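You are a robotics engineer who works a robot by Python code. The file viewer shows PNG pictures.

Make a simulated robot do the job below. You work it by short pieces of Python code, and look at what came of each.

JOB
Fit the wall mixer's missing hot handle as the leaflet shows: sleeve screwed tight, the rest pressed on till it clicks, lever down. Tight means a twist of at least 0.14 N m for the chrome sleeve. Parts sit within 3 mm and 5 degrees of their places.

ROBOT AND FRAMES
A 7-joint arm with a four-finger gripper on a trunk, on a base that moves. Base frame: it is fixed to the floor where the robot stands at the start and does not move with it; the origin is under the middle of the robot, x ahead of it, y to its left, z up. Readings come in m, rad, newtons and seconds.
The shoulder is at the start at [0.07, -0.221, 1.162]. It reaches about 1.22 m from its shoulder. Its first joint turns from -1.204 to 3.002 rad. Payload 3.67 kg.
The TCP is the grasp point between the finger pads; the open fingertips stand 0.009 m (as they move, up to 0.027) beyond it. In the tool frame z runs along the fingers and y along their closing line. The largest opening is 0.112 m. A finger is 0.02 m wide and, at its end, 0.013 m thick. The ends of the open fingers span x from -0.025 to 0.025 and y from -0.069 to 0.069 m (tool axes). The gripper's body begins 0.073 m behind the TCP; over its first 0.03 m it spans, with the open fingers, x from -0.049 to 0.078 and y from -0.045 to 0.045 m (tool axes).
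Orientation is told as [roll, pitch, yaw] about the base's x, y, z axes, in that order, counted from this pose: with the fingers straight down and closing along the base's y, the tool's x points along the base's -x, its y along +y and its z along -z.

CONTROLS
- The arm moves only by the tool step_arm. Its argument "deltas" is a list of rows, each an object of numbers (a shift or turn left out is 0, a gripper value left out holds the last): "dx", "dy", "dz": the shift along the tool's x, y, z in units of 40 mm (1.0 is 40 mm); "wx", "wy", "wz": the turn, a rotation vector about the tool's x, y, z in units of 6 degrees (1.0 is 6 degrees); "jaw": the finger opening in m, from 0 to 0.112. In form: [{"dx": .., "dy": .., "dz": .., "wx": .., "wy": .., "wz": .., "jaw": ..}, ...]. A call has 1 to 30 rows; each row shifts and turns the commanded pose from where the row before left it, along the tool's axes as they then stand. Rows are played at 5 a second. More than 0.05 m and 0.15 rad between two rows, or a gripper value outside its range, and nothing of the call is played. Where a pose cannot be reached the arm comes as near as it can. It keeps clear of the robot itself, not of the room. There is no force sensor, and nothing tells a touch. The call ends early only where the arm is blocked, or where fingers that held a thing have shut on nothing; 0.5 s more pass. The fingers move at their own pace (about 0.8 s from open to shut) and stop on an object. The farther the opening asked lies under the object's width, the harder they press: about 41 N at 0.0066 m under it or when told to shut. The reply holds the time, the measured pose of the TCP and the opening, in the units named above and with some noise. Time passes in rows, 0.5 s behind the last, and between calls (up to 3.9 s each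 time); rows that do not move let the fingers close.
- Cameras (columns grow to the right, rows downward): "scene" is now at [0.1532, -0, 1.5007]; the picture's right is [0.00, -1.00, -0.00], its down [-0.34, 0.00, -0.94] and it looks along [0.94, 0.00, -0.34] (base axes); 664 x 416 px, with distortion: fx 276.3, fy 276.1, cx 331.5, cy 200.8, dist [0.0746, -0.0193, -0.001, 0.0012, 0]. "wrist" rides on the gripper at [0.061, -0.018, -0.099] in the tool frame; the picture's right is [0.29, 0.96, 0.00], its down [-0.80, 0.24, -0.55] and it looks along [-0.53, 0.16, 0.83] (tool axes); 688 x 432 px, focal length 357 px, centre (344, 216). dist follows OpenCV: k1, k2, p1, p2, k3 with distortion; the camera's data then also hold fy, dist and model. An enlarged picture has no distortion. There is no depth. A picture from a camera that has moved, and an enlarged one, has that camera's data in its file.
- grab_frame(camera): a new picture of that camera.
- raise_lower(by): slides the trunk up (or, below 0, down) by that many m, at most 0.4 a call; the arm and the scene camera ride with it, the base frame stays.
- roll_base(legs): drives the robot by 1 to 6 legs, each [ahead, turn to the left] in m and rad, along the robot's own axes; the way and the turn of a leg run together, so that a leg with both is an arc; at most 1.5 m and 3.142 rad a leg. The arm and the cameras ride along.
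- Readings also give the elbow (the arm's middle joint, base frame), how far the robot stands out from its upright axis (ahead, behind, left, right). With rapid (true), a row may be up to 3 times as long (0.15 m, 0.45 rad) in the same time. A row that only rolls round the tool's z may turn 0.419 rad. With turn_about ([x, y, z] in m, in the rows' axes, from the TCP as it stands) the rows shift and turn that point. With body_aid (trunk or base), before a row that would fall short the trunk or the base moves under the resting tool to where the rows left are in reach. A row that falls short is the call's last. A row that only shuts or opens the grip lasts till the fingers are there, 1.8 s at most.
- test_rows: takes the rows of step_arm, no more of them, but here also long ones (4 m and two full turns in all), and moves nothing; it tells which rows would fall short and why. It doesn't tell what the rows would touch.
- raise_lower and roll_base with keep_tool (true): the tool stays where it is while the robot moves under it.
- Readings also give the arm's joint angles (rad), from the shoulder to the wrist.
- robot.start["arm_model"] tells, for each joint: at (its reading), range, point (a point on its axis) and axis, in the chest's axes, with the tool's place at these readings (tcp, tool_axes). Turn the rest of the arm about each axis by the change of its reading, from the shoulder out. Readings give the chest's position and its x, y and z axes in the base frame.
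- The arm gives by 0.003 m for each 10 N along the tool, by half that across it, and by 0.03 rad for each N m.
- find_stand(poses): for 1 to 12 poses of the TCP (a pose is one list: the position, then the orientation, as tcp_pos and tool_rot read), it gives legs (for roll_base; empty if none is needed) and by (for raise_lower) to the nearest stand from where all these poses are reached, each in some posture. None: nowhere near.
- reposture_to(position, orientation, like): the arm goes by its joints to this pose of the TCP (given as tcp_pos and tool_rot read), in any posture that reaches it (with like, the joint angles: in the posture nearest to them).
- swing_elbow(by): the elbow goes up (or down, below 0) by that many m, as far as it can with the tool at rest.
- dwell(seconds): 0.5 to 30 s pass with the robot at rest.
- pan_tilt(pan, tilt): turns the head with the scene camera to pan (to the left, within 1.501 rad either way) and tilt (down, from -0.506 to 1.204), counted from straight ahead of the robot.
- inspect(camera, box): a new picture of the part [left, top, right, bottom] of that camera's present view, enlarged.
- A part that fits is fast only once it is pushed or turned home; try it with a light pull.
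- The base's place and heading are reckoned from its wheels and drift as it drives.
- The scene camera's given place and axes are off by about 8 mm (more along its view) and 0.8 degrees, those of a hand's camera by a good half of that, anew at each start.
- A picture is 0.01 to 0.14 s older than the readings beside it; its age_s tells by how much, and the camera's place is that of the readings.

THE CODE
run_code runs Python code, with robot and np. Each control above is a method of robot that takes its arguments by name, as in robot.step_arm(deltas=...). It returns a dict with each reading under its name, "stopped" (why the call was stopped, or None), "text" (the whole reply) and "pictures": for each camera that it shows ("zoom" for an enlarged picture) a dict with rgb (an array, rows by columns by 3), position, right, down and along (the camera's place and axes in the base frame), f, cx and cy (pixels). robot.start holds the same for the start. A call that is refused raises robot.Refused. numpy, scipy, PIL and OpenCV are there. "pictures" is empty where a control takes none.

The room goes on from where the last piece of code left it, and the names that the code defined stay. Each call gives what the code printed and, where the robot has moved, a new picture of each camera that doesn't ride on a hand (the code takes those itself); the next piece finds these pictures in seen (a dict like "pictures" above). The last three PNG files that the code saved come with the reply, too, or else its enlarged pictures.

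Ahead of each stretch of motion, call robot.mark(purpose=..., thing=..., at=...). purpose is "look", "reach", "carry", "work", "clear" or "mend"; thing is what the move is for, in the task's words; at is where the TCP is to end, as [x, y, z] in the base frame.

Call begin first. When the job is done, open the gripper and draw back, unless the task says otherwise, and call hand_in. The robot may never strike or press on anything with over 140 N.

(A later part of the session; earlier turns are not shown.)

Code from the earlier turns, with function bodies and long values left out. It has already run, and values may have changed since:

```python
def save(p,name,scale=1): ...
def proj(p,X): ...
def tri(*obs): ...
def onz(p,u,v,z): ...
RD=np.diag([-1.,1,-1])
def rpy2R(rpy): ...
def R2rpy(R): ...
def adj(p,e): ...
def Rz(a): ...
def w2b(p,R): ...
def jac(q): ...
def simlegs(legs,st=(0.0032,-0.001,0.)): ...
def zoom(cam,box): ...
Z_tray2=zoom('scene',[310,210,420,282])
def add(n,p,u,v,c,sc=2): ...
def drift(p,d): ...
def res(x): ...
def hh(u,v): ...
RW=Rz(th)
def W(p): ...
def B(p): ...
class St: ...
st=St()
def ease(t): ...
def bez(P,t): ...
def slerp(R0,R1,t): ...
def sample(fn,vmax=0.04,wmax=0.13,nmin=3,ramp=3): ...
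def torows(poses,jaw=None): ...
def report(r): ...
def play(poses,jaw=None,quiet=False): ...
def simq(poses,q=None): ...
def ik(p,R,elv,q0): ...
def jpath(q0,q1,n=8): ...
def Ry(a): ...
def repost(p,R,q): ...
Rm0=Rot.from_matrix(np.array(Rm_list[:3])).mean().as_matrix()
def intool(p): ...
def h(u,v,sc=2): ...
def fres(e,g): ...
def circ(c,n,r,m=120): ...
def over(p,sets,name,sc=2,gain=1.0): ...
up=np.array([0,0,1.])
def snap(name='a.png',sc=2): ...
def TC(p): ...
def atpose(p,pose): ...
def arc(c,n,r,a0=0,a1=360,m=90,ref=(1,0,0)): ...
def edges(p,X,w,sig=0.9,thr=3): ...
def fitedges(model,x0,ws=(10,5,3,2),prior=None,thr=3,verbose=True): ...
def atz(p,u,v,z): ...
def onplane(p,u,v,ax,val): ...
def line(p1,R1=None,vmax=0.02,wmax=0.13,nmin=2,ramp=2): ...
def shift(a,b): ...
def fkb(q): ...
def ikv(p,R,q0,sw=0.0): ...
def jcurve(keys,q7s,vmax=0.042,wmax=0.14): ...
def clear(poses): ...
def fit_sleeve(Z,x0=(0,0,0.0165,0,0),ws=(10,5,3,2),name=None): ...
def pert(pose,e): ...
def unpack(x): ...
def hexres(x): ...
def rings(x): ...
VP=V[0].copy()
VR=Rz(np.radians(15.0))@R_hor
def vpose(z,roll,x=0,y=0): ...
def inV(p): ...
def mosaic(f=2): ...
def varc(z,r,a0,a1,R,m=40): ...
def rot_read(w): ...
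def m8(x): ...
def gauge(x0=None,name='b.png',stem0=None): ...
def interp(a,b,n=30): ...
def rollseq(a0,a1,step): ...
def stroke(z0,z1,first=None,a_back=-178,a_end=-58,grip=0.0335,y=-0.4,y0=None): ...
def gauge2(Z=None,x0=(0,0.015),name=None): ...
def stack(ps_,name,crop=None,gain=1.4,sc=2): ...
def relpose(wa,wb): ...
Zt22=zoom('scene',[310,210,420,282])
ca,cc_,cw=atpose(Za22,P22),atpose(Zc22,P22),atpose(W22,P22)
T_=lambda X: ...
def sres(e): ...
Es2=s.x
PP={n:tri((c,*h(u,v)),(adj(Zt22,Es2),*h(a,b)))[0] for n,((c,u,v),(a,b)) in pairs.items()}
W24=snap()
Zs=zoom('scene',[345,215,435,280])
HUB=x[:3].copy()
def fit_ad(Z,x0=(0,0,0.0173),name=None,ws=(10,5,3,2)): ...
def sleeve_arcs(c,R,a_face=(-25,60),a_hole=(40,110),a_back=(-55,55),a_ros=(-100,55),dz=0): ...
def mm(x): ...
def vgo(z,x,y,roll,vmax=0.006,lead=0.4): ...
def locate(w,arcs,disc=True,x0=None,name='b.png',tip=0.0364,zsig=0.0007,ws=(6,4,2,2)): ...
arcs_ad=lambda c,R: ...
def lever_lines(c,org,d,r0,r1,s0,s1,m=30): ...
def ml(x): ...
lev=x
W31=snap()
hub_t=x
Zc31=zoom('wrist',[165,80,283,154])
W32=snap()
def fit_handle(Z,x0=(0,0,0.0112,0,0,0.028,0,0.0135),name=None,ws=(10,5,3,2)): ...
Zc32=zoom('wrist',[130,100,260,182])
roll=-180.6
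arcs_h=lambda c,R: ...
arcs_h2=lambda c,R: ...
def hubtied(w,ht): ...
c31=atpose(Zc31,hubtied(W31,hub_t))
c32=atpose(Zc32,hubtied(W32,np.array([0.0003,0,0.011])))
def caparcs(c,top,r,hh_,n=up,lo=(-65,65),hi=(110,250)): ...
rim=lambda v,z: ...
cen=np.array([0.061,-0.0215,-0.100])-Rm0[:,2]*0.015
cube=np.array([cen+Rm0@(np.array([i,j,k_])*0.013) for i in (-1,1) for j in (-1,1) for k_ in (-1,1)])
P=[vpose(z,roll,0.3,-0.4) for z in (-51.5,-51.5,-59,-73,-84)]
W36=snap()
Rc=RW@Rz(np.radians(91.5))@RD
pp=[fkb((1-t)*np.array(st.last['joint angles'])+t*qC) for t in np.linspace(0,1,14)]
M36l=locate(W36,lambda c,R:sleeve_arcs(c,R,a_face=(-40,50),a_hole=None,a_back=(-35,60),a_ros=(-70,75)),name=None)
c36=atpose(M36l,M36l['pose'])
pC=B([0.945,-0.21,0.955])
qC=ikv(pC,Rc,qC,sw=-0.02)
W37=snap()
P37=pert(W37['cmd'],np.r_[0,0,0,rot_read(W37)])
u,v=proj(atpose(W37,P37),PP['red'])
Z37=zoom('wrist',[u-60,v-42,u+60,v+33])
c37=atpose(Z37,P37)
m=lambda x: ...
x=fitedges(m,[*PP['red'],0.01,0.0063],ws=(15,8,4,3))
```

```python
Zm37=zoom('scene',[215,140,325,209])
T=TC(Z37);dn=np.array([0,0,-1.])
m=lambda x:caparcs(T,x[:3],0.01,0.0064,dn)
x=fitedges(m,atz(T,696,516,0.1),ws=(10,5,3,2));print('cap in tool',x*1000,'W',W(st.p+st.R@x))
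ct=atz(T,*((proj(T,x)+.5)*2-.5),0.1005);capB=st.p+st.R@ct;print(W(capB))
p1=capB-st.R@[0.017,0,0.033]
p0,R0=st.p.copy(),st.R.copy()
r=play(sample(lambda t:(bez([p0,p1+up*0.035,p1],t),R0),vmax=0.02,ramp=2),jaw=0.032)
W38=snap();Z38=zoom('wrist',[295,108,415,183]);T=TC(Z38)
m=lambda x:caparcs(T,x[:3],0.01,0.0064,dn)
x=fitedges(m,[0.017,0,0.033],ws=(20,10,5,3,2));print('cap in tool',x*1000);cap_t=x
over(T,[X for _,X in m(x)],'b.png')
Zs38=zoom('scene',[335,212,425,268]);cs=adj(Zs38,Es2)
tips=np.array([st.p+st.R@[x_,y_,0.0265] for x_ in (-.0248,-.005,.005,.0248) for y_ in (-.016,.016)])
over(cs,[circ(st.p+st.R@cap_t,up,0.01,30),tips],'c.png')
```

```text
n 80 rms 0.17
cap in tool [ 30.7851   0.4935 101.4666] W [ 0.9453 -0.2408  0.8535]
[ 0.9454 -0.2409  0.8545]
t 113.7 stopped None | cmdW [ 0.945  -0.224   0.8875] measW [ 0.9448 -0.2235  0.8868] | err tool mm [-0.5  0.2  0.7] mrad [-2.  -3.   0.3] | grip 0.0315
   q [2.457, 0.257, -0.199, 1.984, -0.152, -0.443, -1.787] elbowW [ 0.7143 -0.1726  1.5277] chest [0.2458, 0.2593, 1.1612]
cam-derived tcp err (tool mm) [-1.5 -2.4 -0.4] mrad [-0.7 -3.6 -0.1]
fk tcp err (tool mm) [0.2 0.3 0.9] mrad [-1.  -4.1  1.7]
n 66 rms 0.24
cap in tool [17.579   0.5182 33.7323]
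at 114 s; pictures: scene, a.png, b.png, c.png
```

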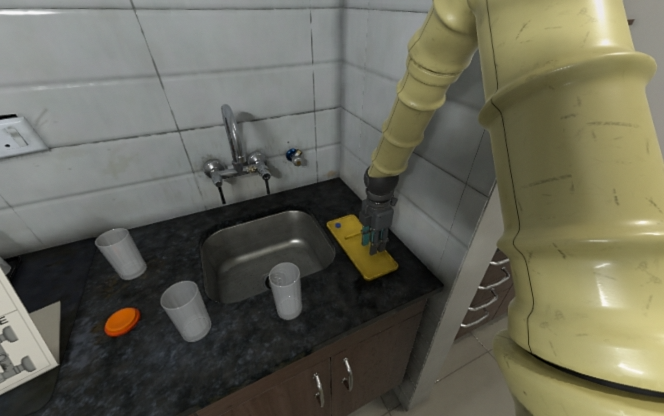

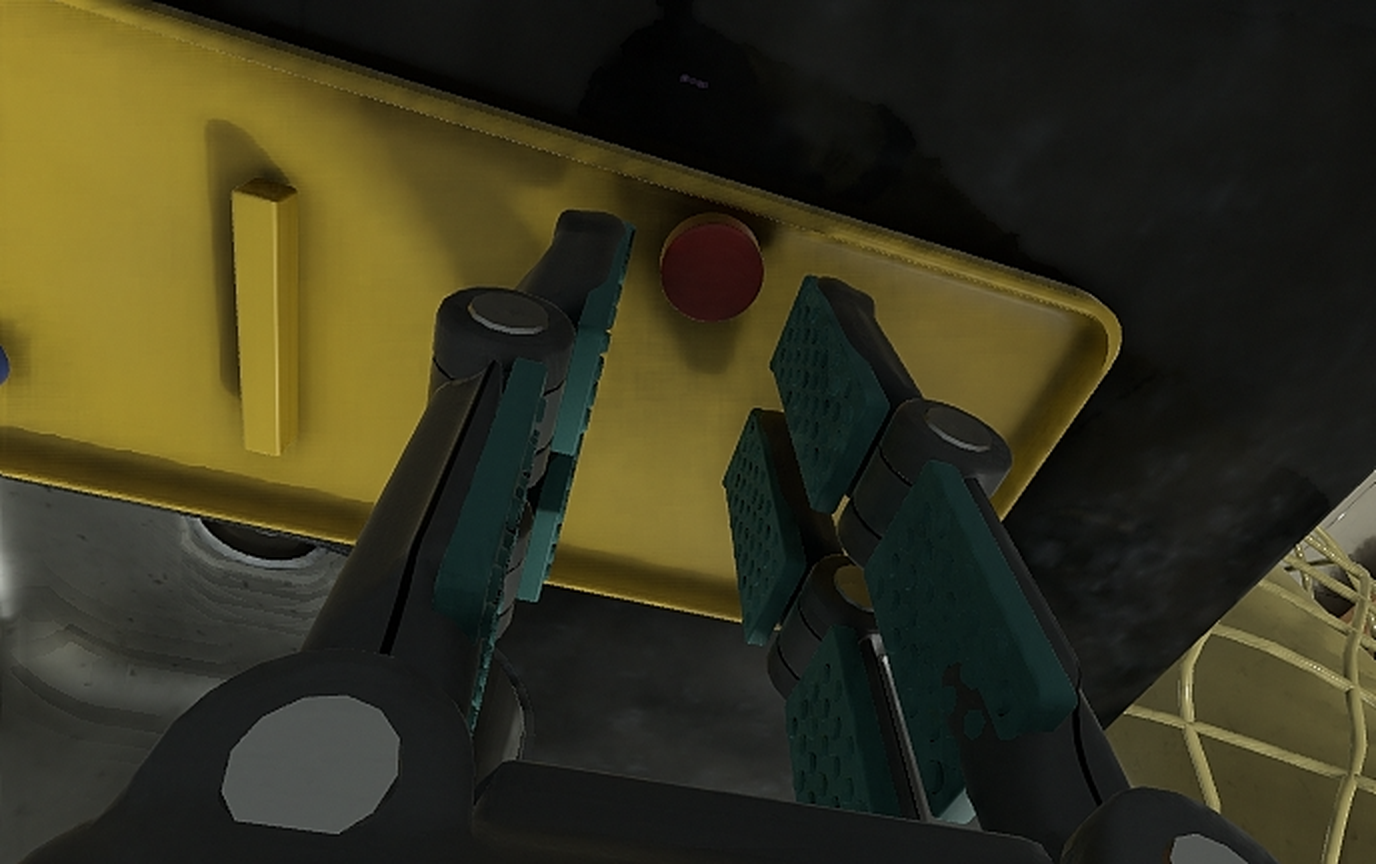

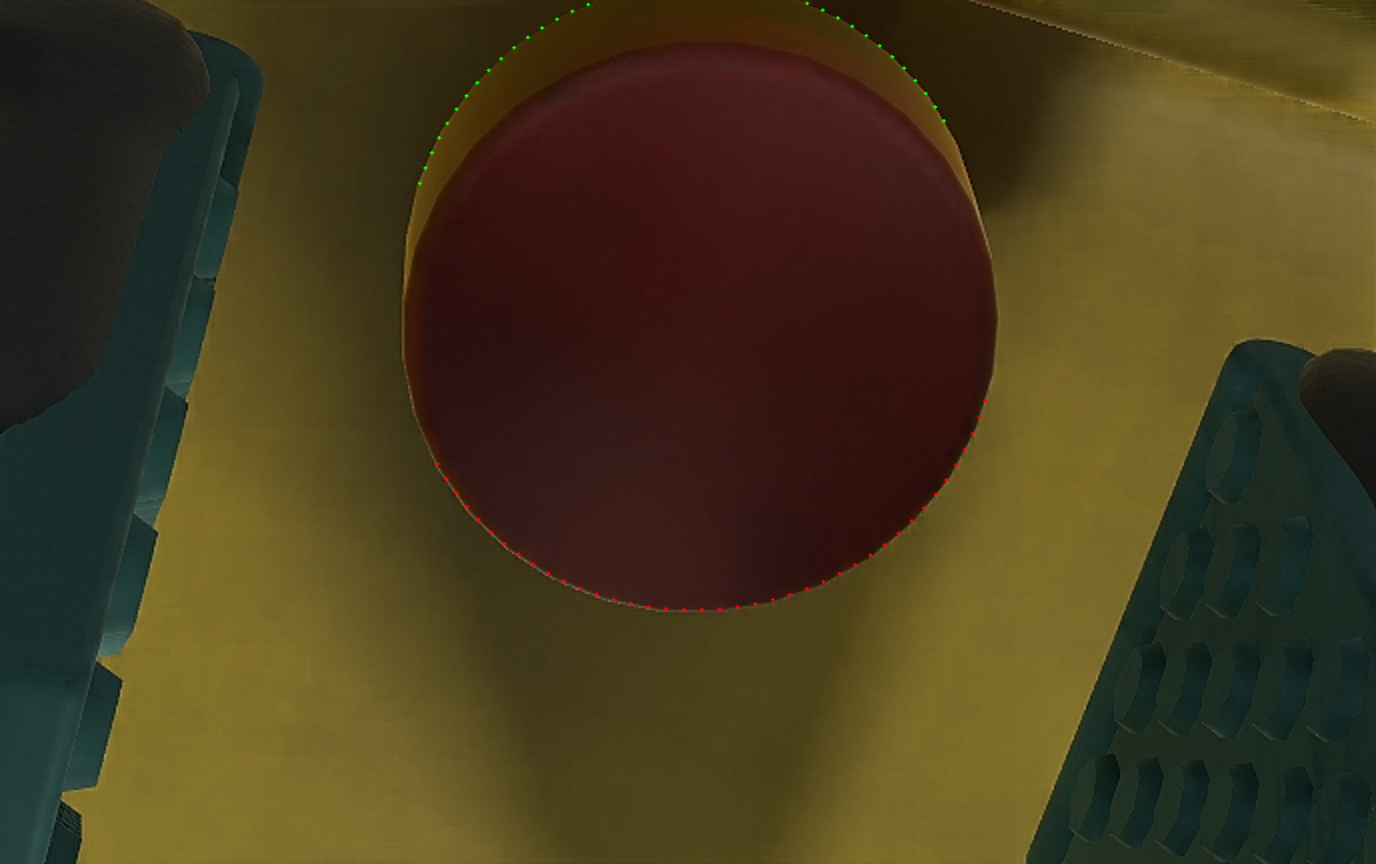

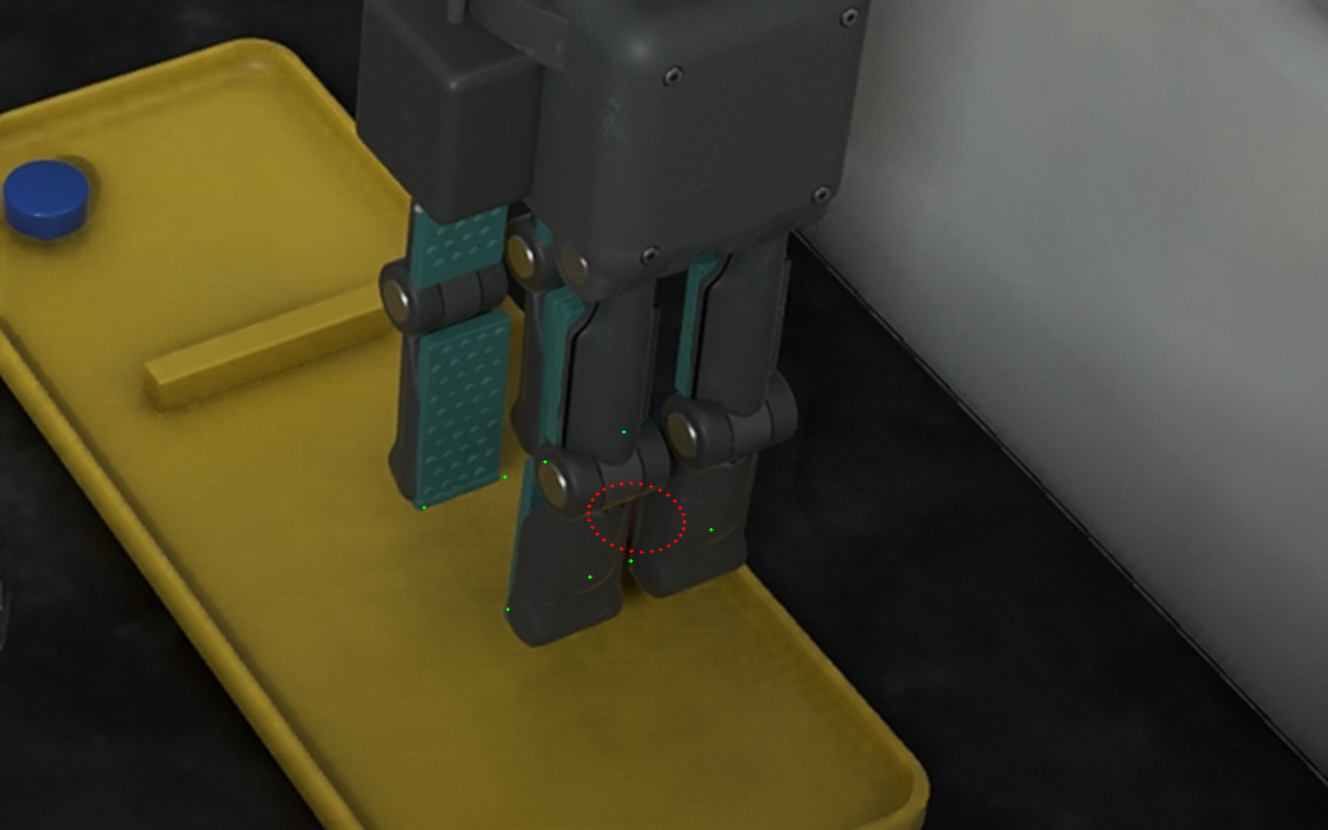

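```python
print(onplane(T,264,70,0,.0248),onplane(T,1232,342,0,.0248))
p0,R0=st.p.copy(),st.R.copy()
ctrl=[p0,p0+R0@[0.0007,0.0005,0.004],p0+R0@[0.0007,0.0005,0.0125]]
poses=sample(lambda t:(bez(ctrl,t),R0),vmax=0.007,ramp=2);poses=poses+[poses[-1]]*2
r=play(poses,jaw=[None]*(len(poses)-1)+[0.013])
W39=snap()
def fit_cap(x0,name='b.png',ws=(15,8,4,2)):
    Z=zoom('wrist',[295,108,420,186]);T=TC(Z)
    m=lambda x:caparcs(T,x[:3],0.01,x[3],dn,lo=(-50,65),hi=(115,235))
    x=fitedges(m,x0,ws=ws,thr=1.0,prior=lambda x:np.r_[(x[3]-0.0064)/0.0002]);print('cap in tool',x*1000)
    if name: over(T,[X for _,X in m(x)],name,gain=1.4)
    return Z,x
Z39,xc=fit_cap([0.0168,0,0.0212,0.0064])
```

```text
[ 0.0248 -0.016   0.0259] [0.0248 0.0157 0.0262]
t 115.7 stopped None | cmdW [ 0.9445 -0.2247  0.875 ] measW [ 0.9449 -0.224   0.8744] | err tool mm [-0.6 -0.4  0.6] mrad [-2.  -3.   0.3] | grip 0.0196
   q [2.436, 0.262, -0.195, 1.981, -0.155, -0.426, -1.785] elbowW [ 0.7199 -0.1766  1.5171] chest [0.246, 0.2592, 1.1612]
cam-derived tcp err (tool mm) [ 0.4 -2.4 -0.9] mrad [-2.6 -5.4  0.1]
fk tcp err (tool mm) [-0.5 -0.2  0.6] mrad [-1.7 -5.4  1.5]
n 77 rms 0.33
cap in tool [16.1279  0.1649 21.1535  6.4207]
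at 116 s; pictures: scene, a.png, b.png
```

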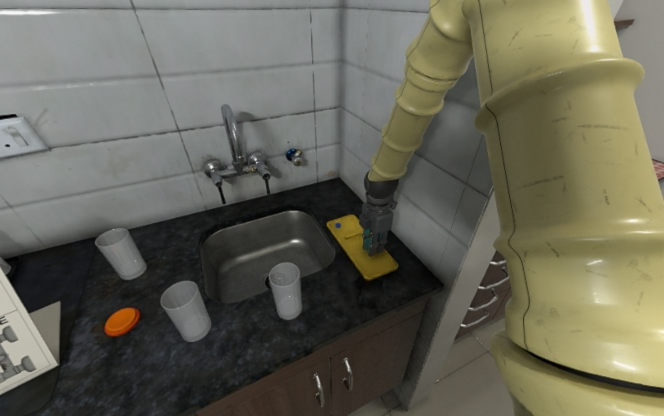

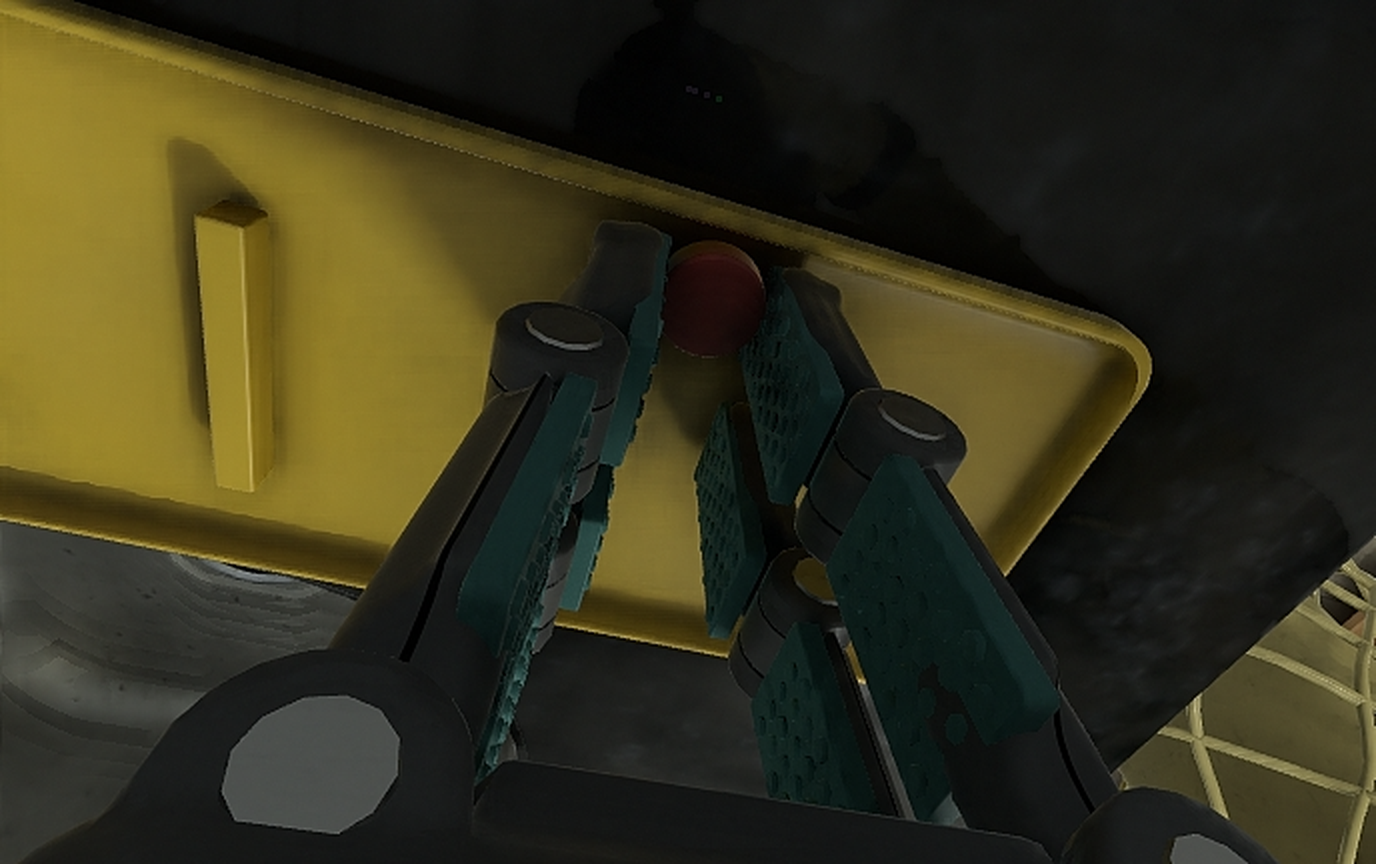

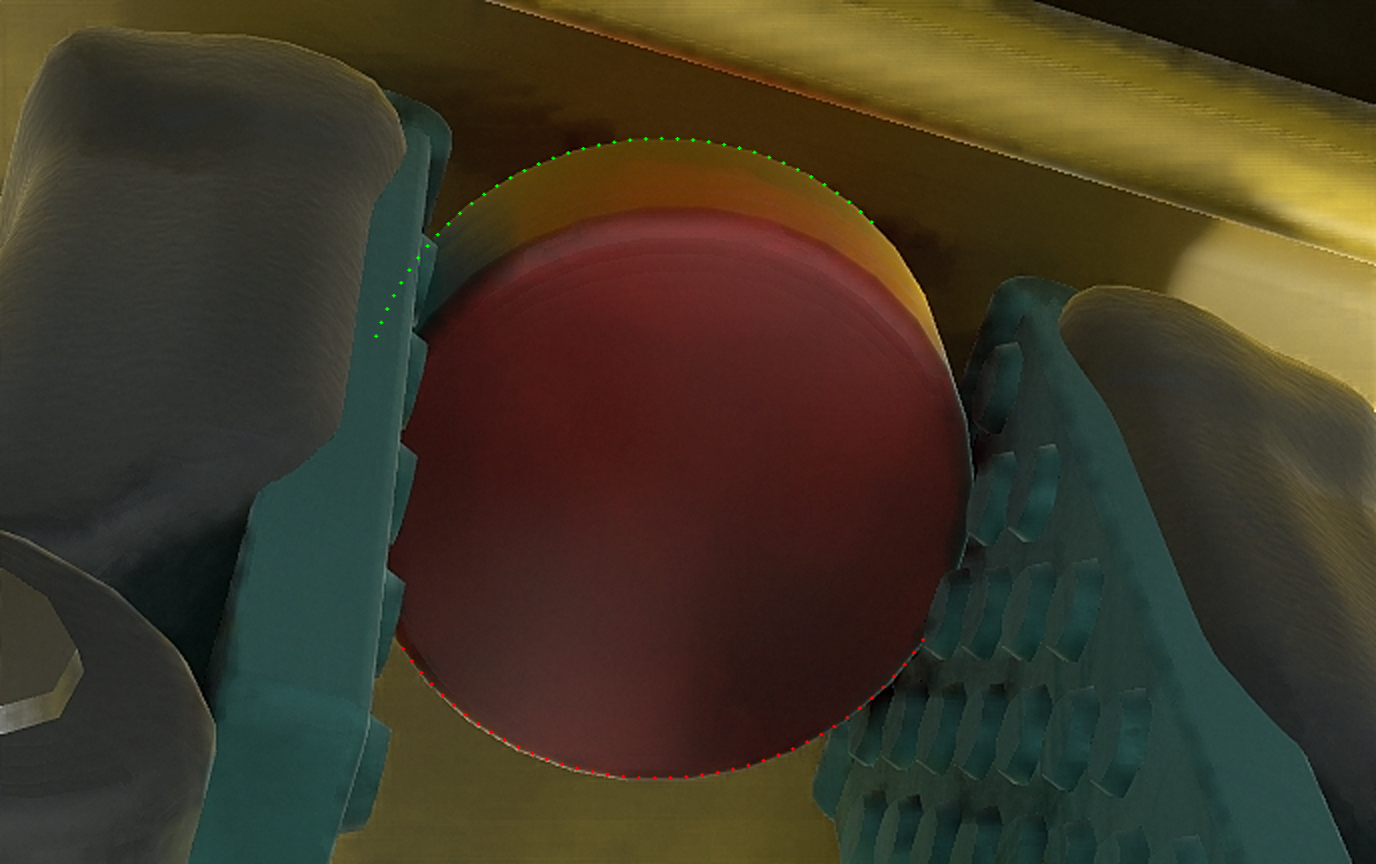

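```python
roll=-66.
CO=np.array([xc[0],xc[1],0])
def cpose(z,x=0,y=0):
    p,R=vpose(z,roll,x,y);return p-R@CO,R
pS,RS=cpose(-84,0.2,-0.5)
keys=[(st.p,st.R),(st.p+[0,0,0.08],st.R),(st.p+B([0.02,0.01,0.16]),st.R),(B([1.14,-0.03,1.025]),RW@Ry(-1.15)@RD@Rz(np.radians(-70))),(pS,RS)]
poses,Q=jcurve(keys,[(-.4,-1.9),(-.5,-1.9),(-.6,-1.9),(.8,-1.2),(1.2,-1.1)])
o=simq(poses);print(len(poses),o[-1],min(x[1][1] for x in o));clear(poses[:4]+poses[-5:])
fz=[round(max(inV(p+R@[a_,b_,0.033])[2] for a_ in (-.025,.025) for b_ in (-.023,.023)),1) for p,R in poses[-6:]];print(fz)
assert min(x[1][1] for x in o)>-0.21 and max(fz)<-47
robot.mark(purpose='carry',thing='red cap',at=cpose(-68)[0].tolist())
r=play(poses)
W40=snap();Z40,xc2=fit_cap(xc,ws=(6,4,2));Zs40=zoom('scene',[215,140,325,209]);save(Zs40,'c.png',2)
```

```text
16 (array([ 2.2133,  0.0608,  0.1697,  1.8906,  0.0321,  1.2437, -1.3349]), array([ 0.8068, -0.0636,  1.4436]), array([0.9948, 0.0201, 1.0084])) -0.17523524037419666
tcp [ 0.945 -0.225  0.885] z [ 0.  0. -1.] glass: wr 0.299 body 0.267 cam 0.335 | spout: body 0.393 cam 0.433 | wall: cam 0.045 wr 0.109
tcp [ 0.949 -0.224  0.908] z [ 0.01 -0.   -1.  ] glass: wr 0.310 body 0.270 cam 0.337 | spout: body 0.384 cam 0.425 | wall: cam 0.046 wr 0.111
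tcp [ 0.964 -0.217  0.941] z [ 0.05 -0.02 -1.  ] glass: wr 0.322 body 0.273 cam 0.340 | spout: body 0.365 cam 0.407 | wall: cam 0.054 wr 0.120
tcp [ 0.996 -0.203  0.962] z [ 0.17 -0.05 -0.98] glass: wr 0.318 body 0.270 cam 0.335 | spout: body 0.336 cam 0.382 | wall: cam 0.071 wr 0.142
tcp [ 1.188 -0.036  1.006] z [ 0.94 -0.03 -0.34] glass: wr 0.156 body 0.211 cam 0.245 | spout: body 0.155 cam 0.208 | wall: cam 0.233 wr 0.304
tcp [ 1.199 -0.013  1.01 ] z [ 0.98 -0.01 -0.22] glass: wr 0.133 body 0.207 cam 0.235 | spout: body 0.142 cam 0.193 | wall: cam 0.254 wr 0.323
tcp [1.207 0.006 1.011] z [ 0.99  0.01 -0.11] glass: wr 0.114 body 0.204 cam 0.228 | spout: body 0.134 cam 0.182 | wall: cam 0.272 wr 0.339
tcp [1.213 0.018 1.01 ] z [ 1.    0.01 -0.03] glass: wr 0.105 body 0.204 cam 0.226 | spout: body 0.133 cam 0.178 | wall: cam 0.283 wr 0.350
tcp [1.216 0.023 1.008] z [ 1.    0.01 -0.  ] glass: wr 0.102 body 0.205 cam 0.226 | spout: body 0.133 cam 0.177 | wall: cam 0.288 wr 0.354
[np.float64(-83.8), np.float64(-71.6), np.float64(-62.9), np.float64(-56.9), np.float64(-53.0), np.float64(-51.0)]
t 119.3 stopped None | cmdW [1.2162 0.0225 1.0083] measW [1.2168 0.0229 1.0083] | err tool mm [-0.3  0.2  0.6] mrad [-1.3  3.3  0.1] | grip 0.0196
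   q [2.213, 0.073, 0.18, 1.89, 0.031, 1.241, -1.349] elbowW [ 0.8071 -0.0713  1.4433] chest [0.2459, 0.2593, 1.161]
cam-derived tcp err (tool mm) [-0.3 -1.   1.6] mrad [-2.3  3.1  1.5]
fk tcp err (tool mm) [-0.1 -0.9  0.5] mrad [-0.2  2.5  0.8]
n 78 rms 0.3
cap in tool [16.1936  0.1302 20.9788  6.4364]
at 119 s; pictures: scene, a.png, b.png, c.png
```

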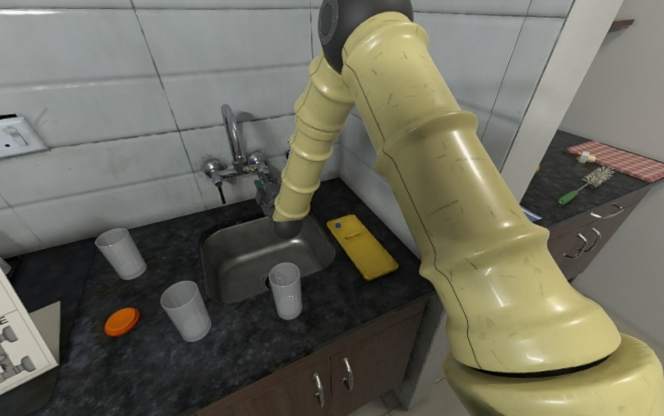

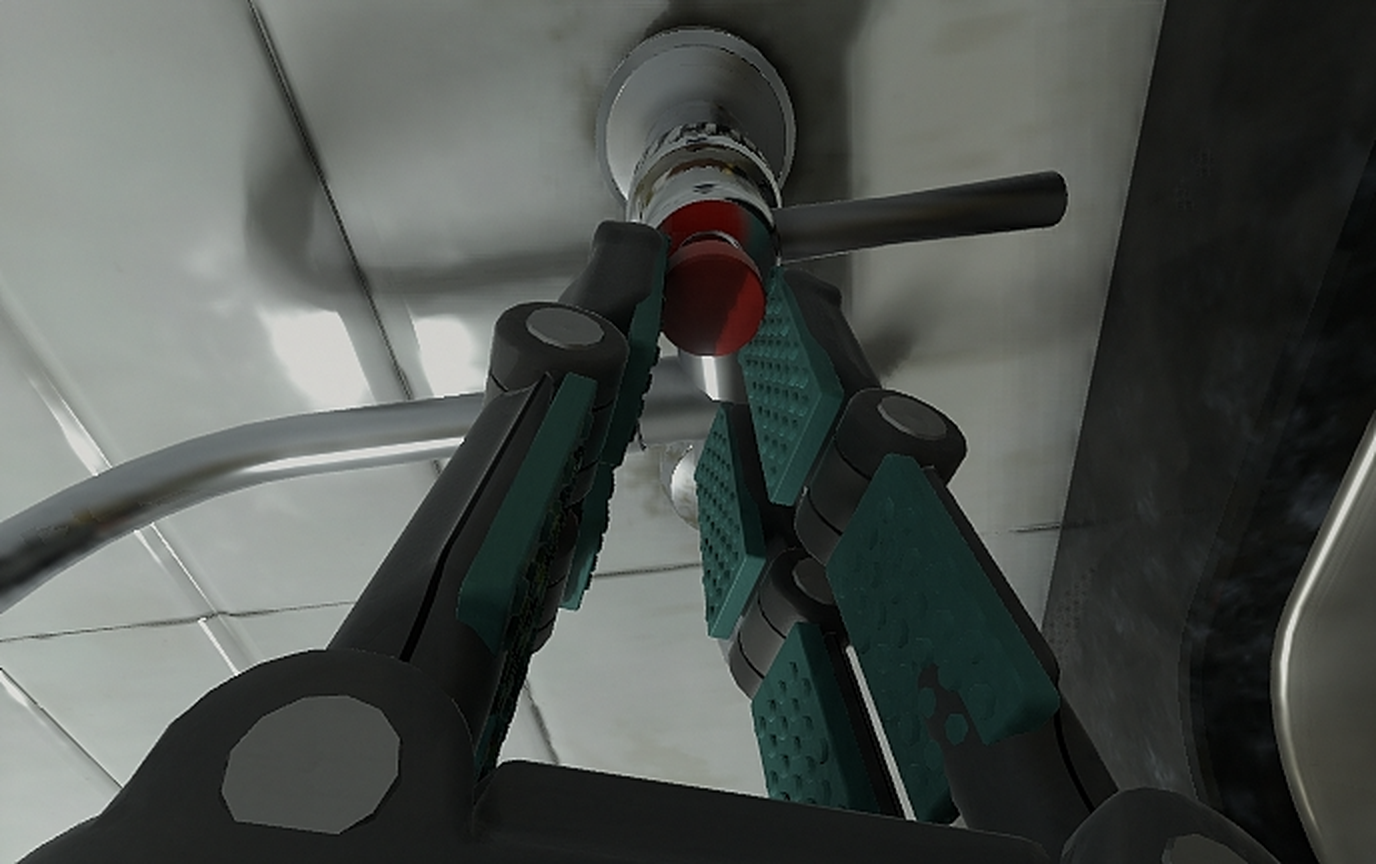

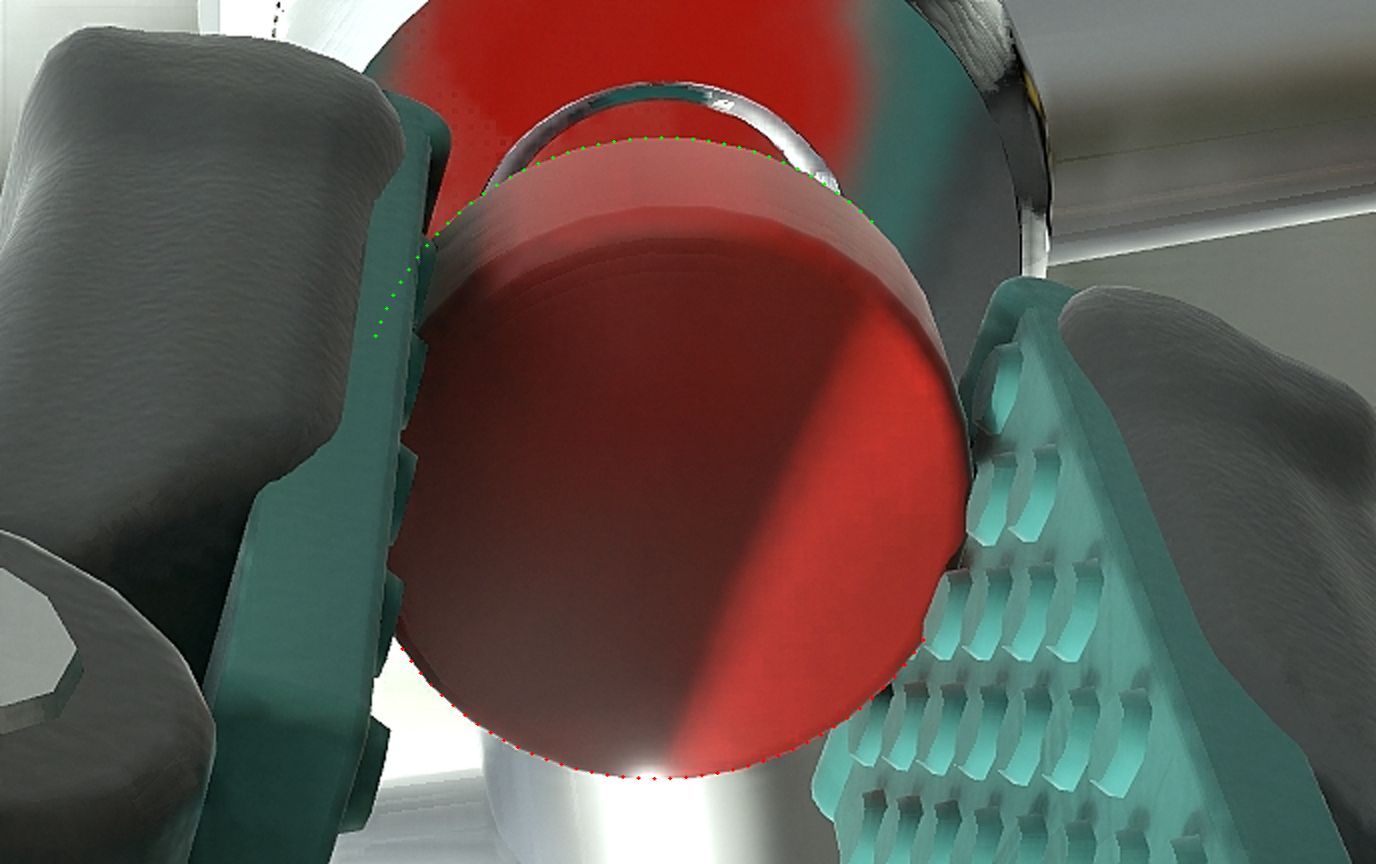

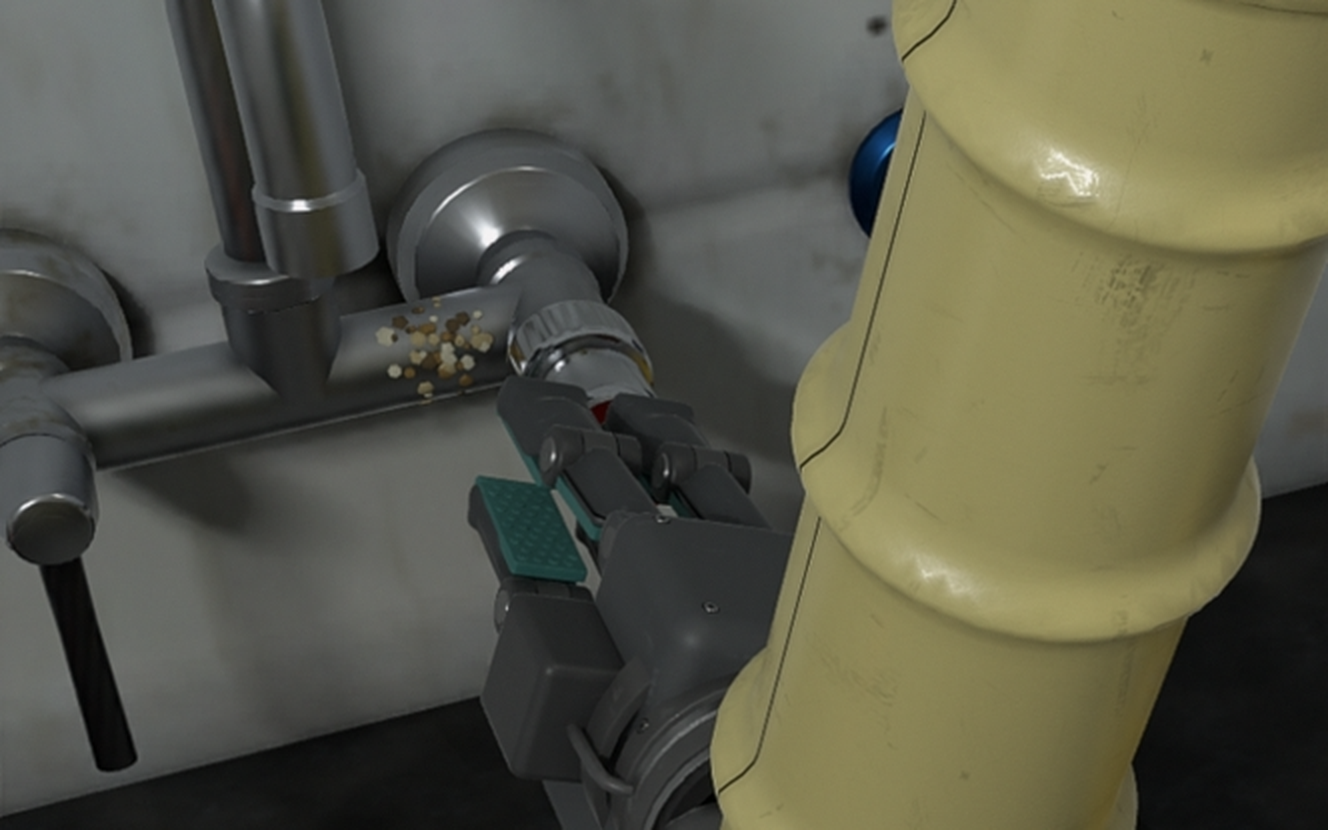

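```python
def fit_hubface(z0,zs=0.0007,name='a.png',hole=True,a=(-55,95),xy=None,ws=(15,8,4,2)):
    Z=zoom('wrist',[295,85,420,163]);T=TC(Z);ref=[0.9,-0.43,0]
    m=lambda x:[(T,arc(x[:3],[0,0,1],0.0135,*a,70,ref))]+([(T,arc(x[:3],[0,0,1],0.0075,-58,58,40,ref))] if hole else [])
    x=fitedges(m,[*(xc[:2] if xy is None else xy),z0],ws=ws,thr=1.5,prior=lambda x:np.r_[2*(x[2]-z0)/zs]);print('hub face in tool',x*1000)
    if name: over(T,[X for _,X in m(x)],name,gain=1.2)
    return Z,x
_,x=fit_hubface(0.043,zs=0.1);_,xhf=fit_hubface(0.043)
print('offset tool',(xhf[:2]-xc2[:2])*1000,'V',(Rz(np.radians(roll))@np.r_[xhf[:2]-xc2[:2],0])*1000)
```

```text
n 106 rms 0.38
hub face in tool [15.6937  1.074  43.4753]
n 106 rms 0.39
hub face in tool [15.7545  1.0469 43.2382]
offset tool [-0.4391  0.9167] V [0.6589 0.774  0.    ]
at 119 s; pictures: a.png
```

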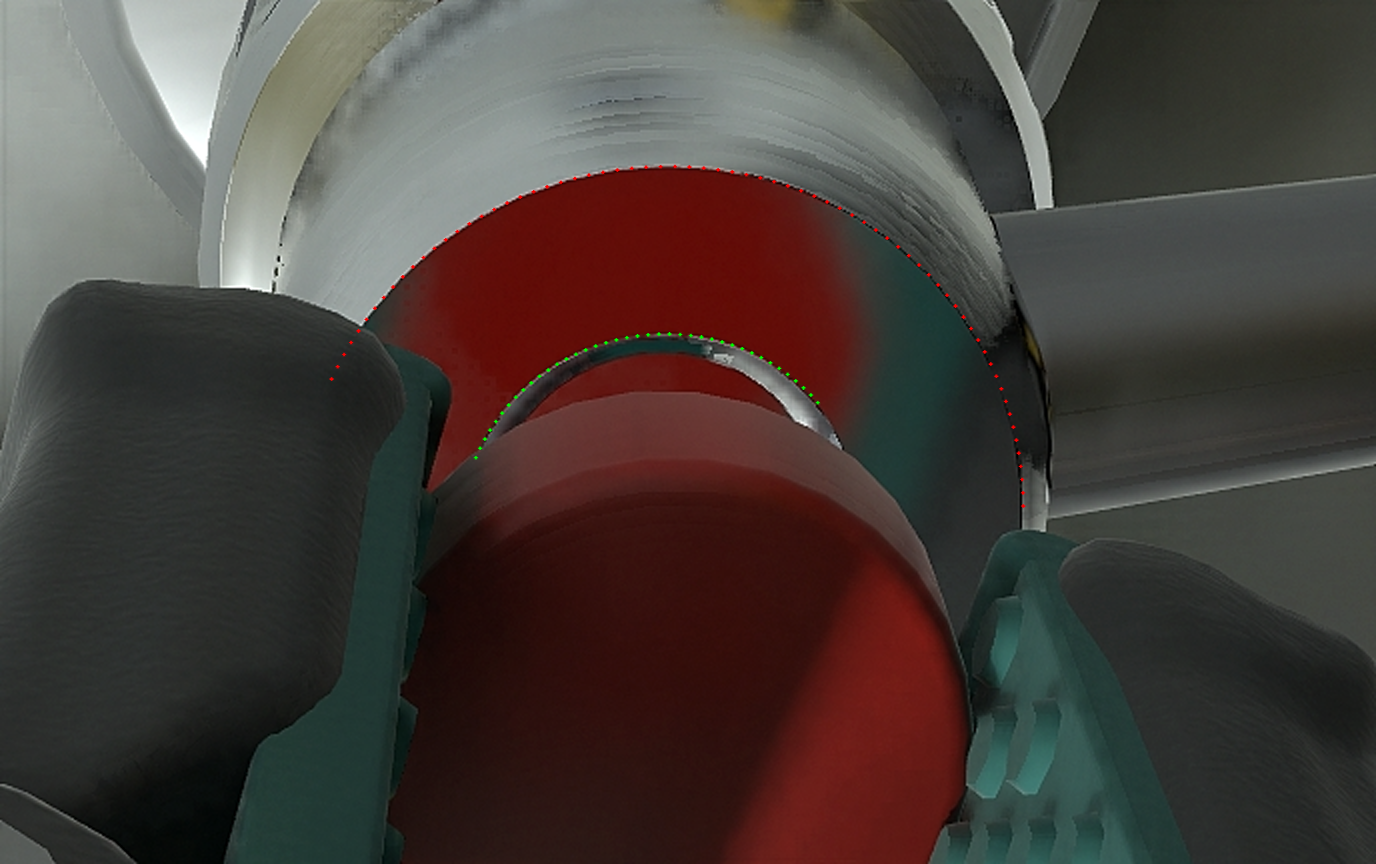

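```python
r=play([cpose(-81.5,0.6,0),cpose(-77.5,0.85,0.25),cpose(-75,0.85,0.25)])
W41=snap(None);_,xhf=fit_hubface(0.0342,hole=False,a=(-42,80))
print('offset tool',(xhf[:2]-xc2[:2])*1000,'V',(Rz(np.radians(roll))@np.r_[xhf[:2]-xc2[:2],0])*1000)
```

```text
t 120.5 stopped None | cmdW [1.2252 0.0234 1.0077] measW [1.2263 0.0242 1.0065] | err tool mm [-0.3  1.4  1.1] mrad [-3.3  3.3  0.1] | grip 0.0196
   q [2.203, 0.068, 0.18, 1.868, 0.033, 1.227, -1.349] elbowW [ 0.8063 -0.0665  1.4409] chest [0.2461, 0.2605, 1.161]
cam-derived tcp err (tool mm) [1.2 1.3 1.1] mrad [-3.3  3.2 -0.7]
fk tcp err (tool mm) [-1.1  1.9  0. ] mrad [-2.9  2.8 -0.7]
n 67 rms 0.42
hub face in tool [16.0562 -0.8902 34.5252]
offset tool [-0.1374 -1.0203] V [-0.988  -0.2895  0.    ]
at 121 s; pictures: scene, a.png
```

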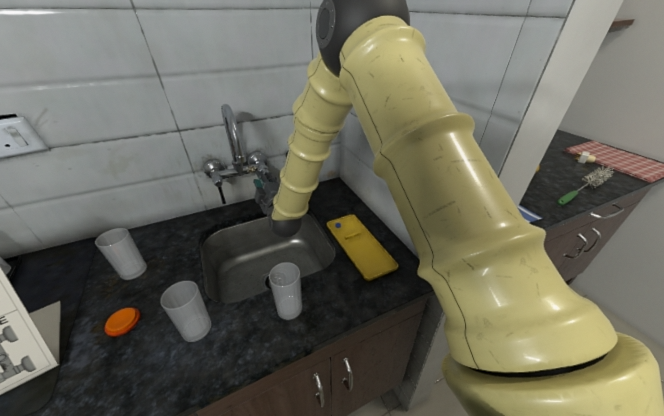

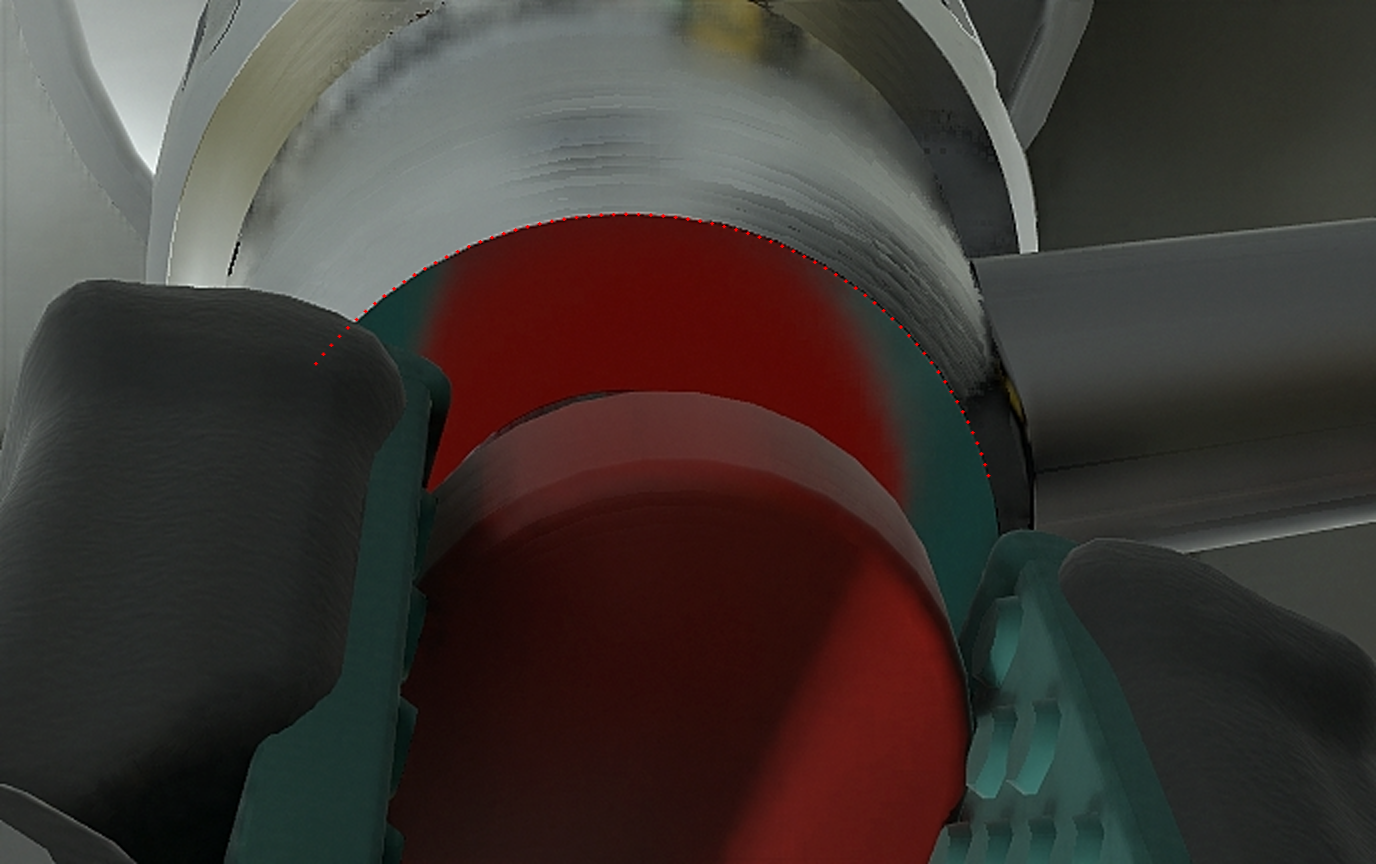

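```python
robot.mark(purpose='work',thing='red cap',at=cpose(-68)[0].tolist())
r=play([cpose(z,0.15,0.05) for z in (-74.2,-72.8,-71.3,-69.5,-67,-64.5,-62.6)])
W42=snap(None);Z42,xc3=fit_cap(xc2,ws=(10,5,3,2));Zh42,xhf=fit_hubface(0.0278,hole=False,a=(-35,70),zs=0.002)
Zs42=zoom('scene',[215,140,325,209]);save(Zs42,'c.png',2)
```

```text
t 122.2 stopped None | cmdW [1.2376 0.0233 1.0084] measW [1.2319 0.0234 1.0088] | err tool mm [-0.3 -0.3 -5.7] mrad [-4.3  7.9 -0.8] | grip 0.0196
   q [2.199, 0.066, 0.18, 1.848, 0.04, 1.208, -1.349] elbowW [ 0.8108 -0.0625  1.437 ] chest [0.2451, 0.2589, 1.1606]
cam-derived tcp err (tool mm) [ 0.   0.8 -4.4] mrad [-3.7  7.7 -1. ]
fk tcp err (tool mm) [ 0.6  1.2 -5.6] mrad [-4.2  8.7  1.3]
n 79 rms 0.28
cap in tool [16.2152  0.1237 20.9481  6.4191]
n 67 rms 0.41
hub face in tool [15.982  -0.1027 28.9338]
at 122 s; pictures: scene, b.png, a.png, c.png
```

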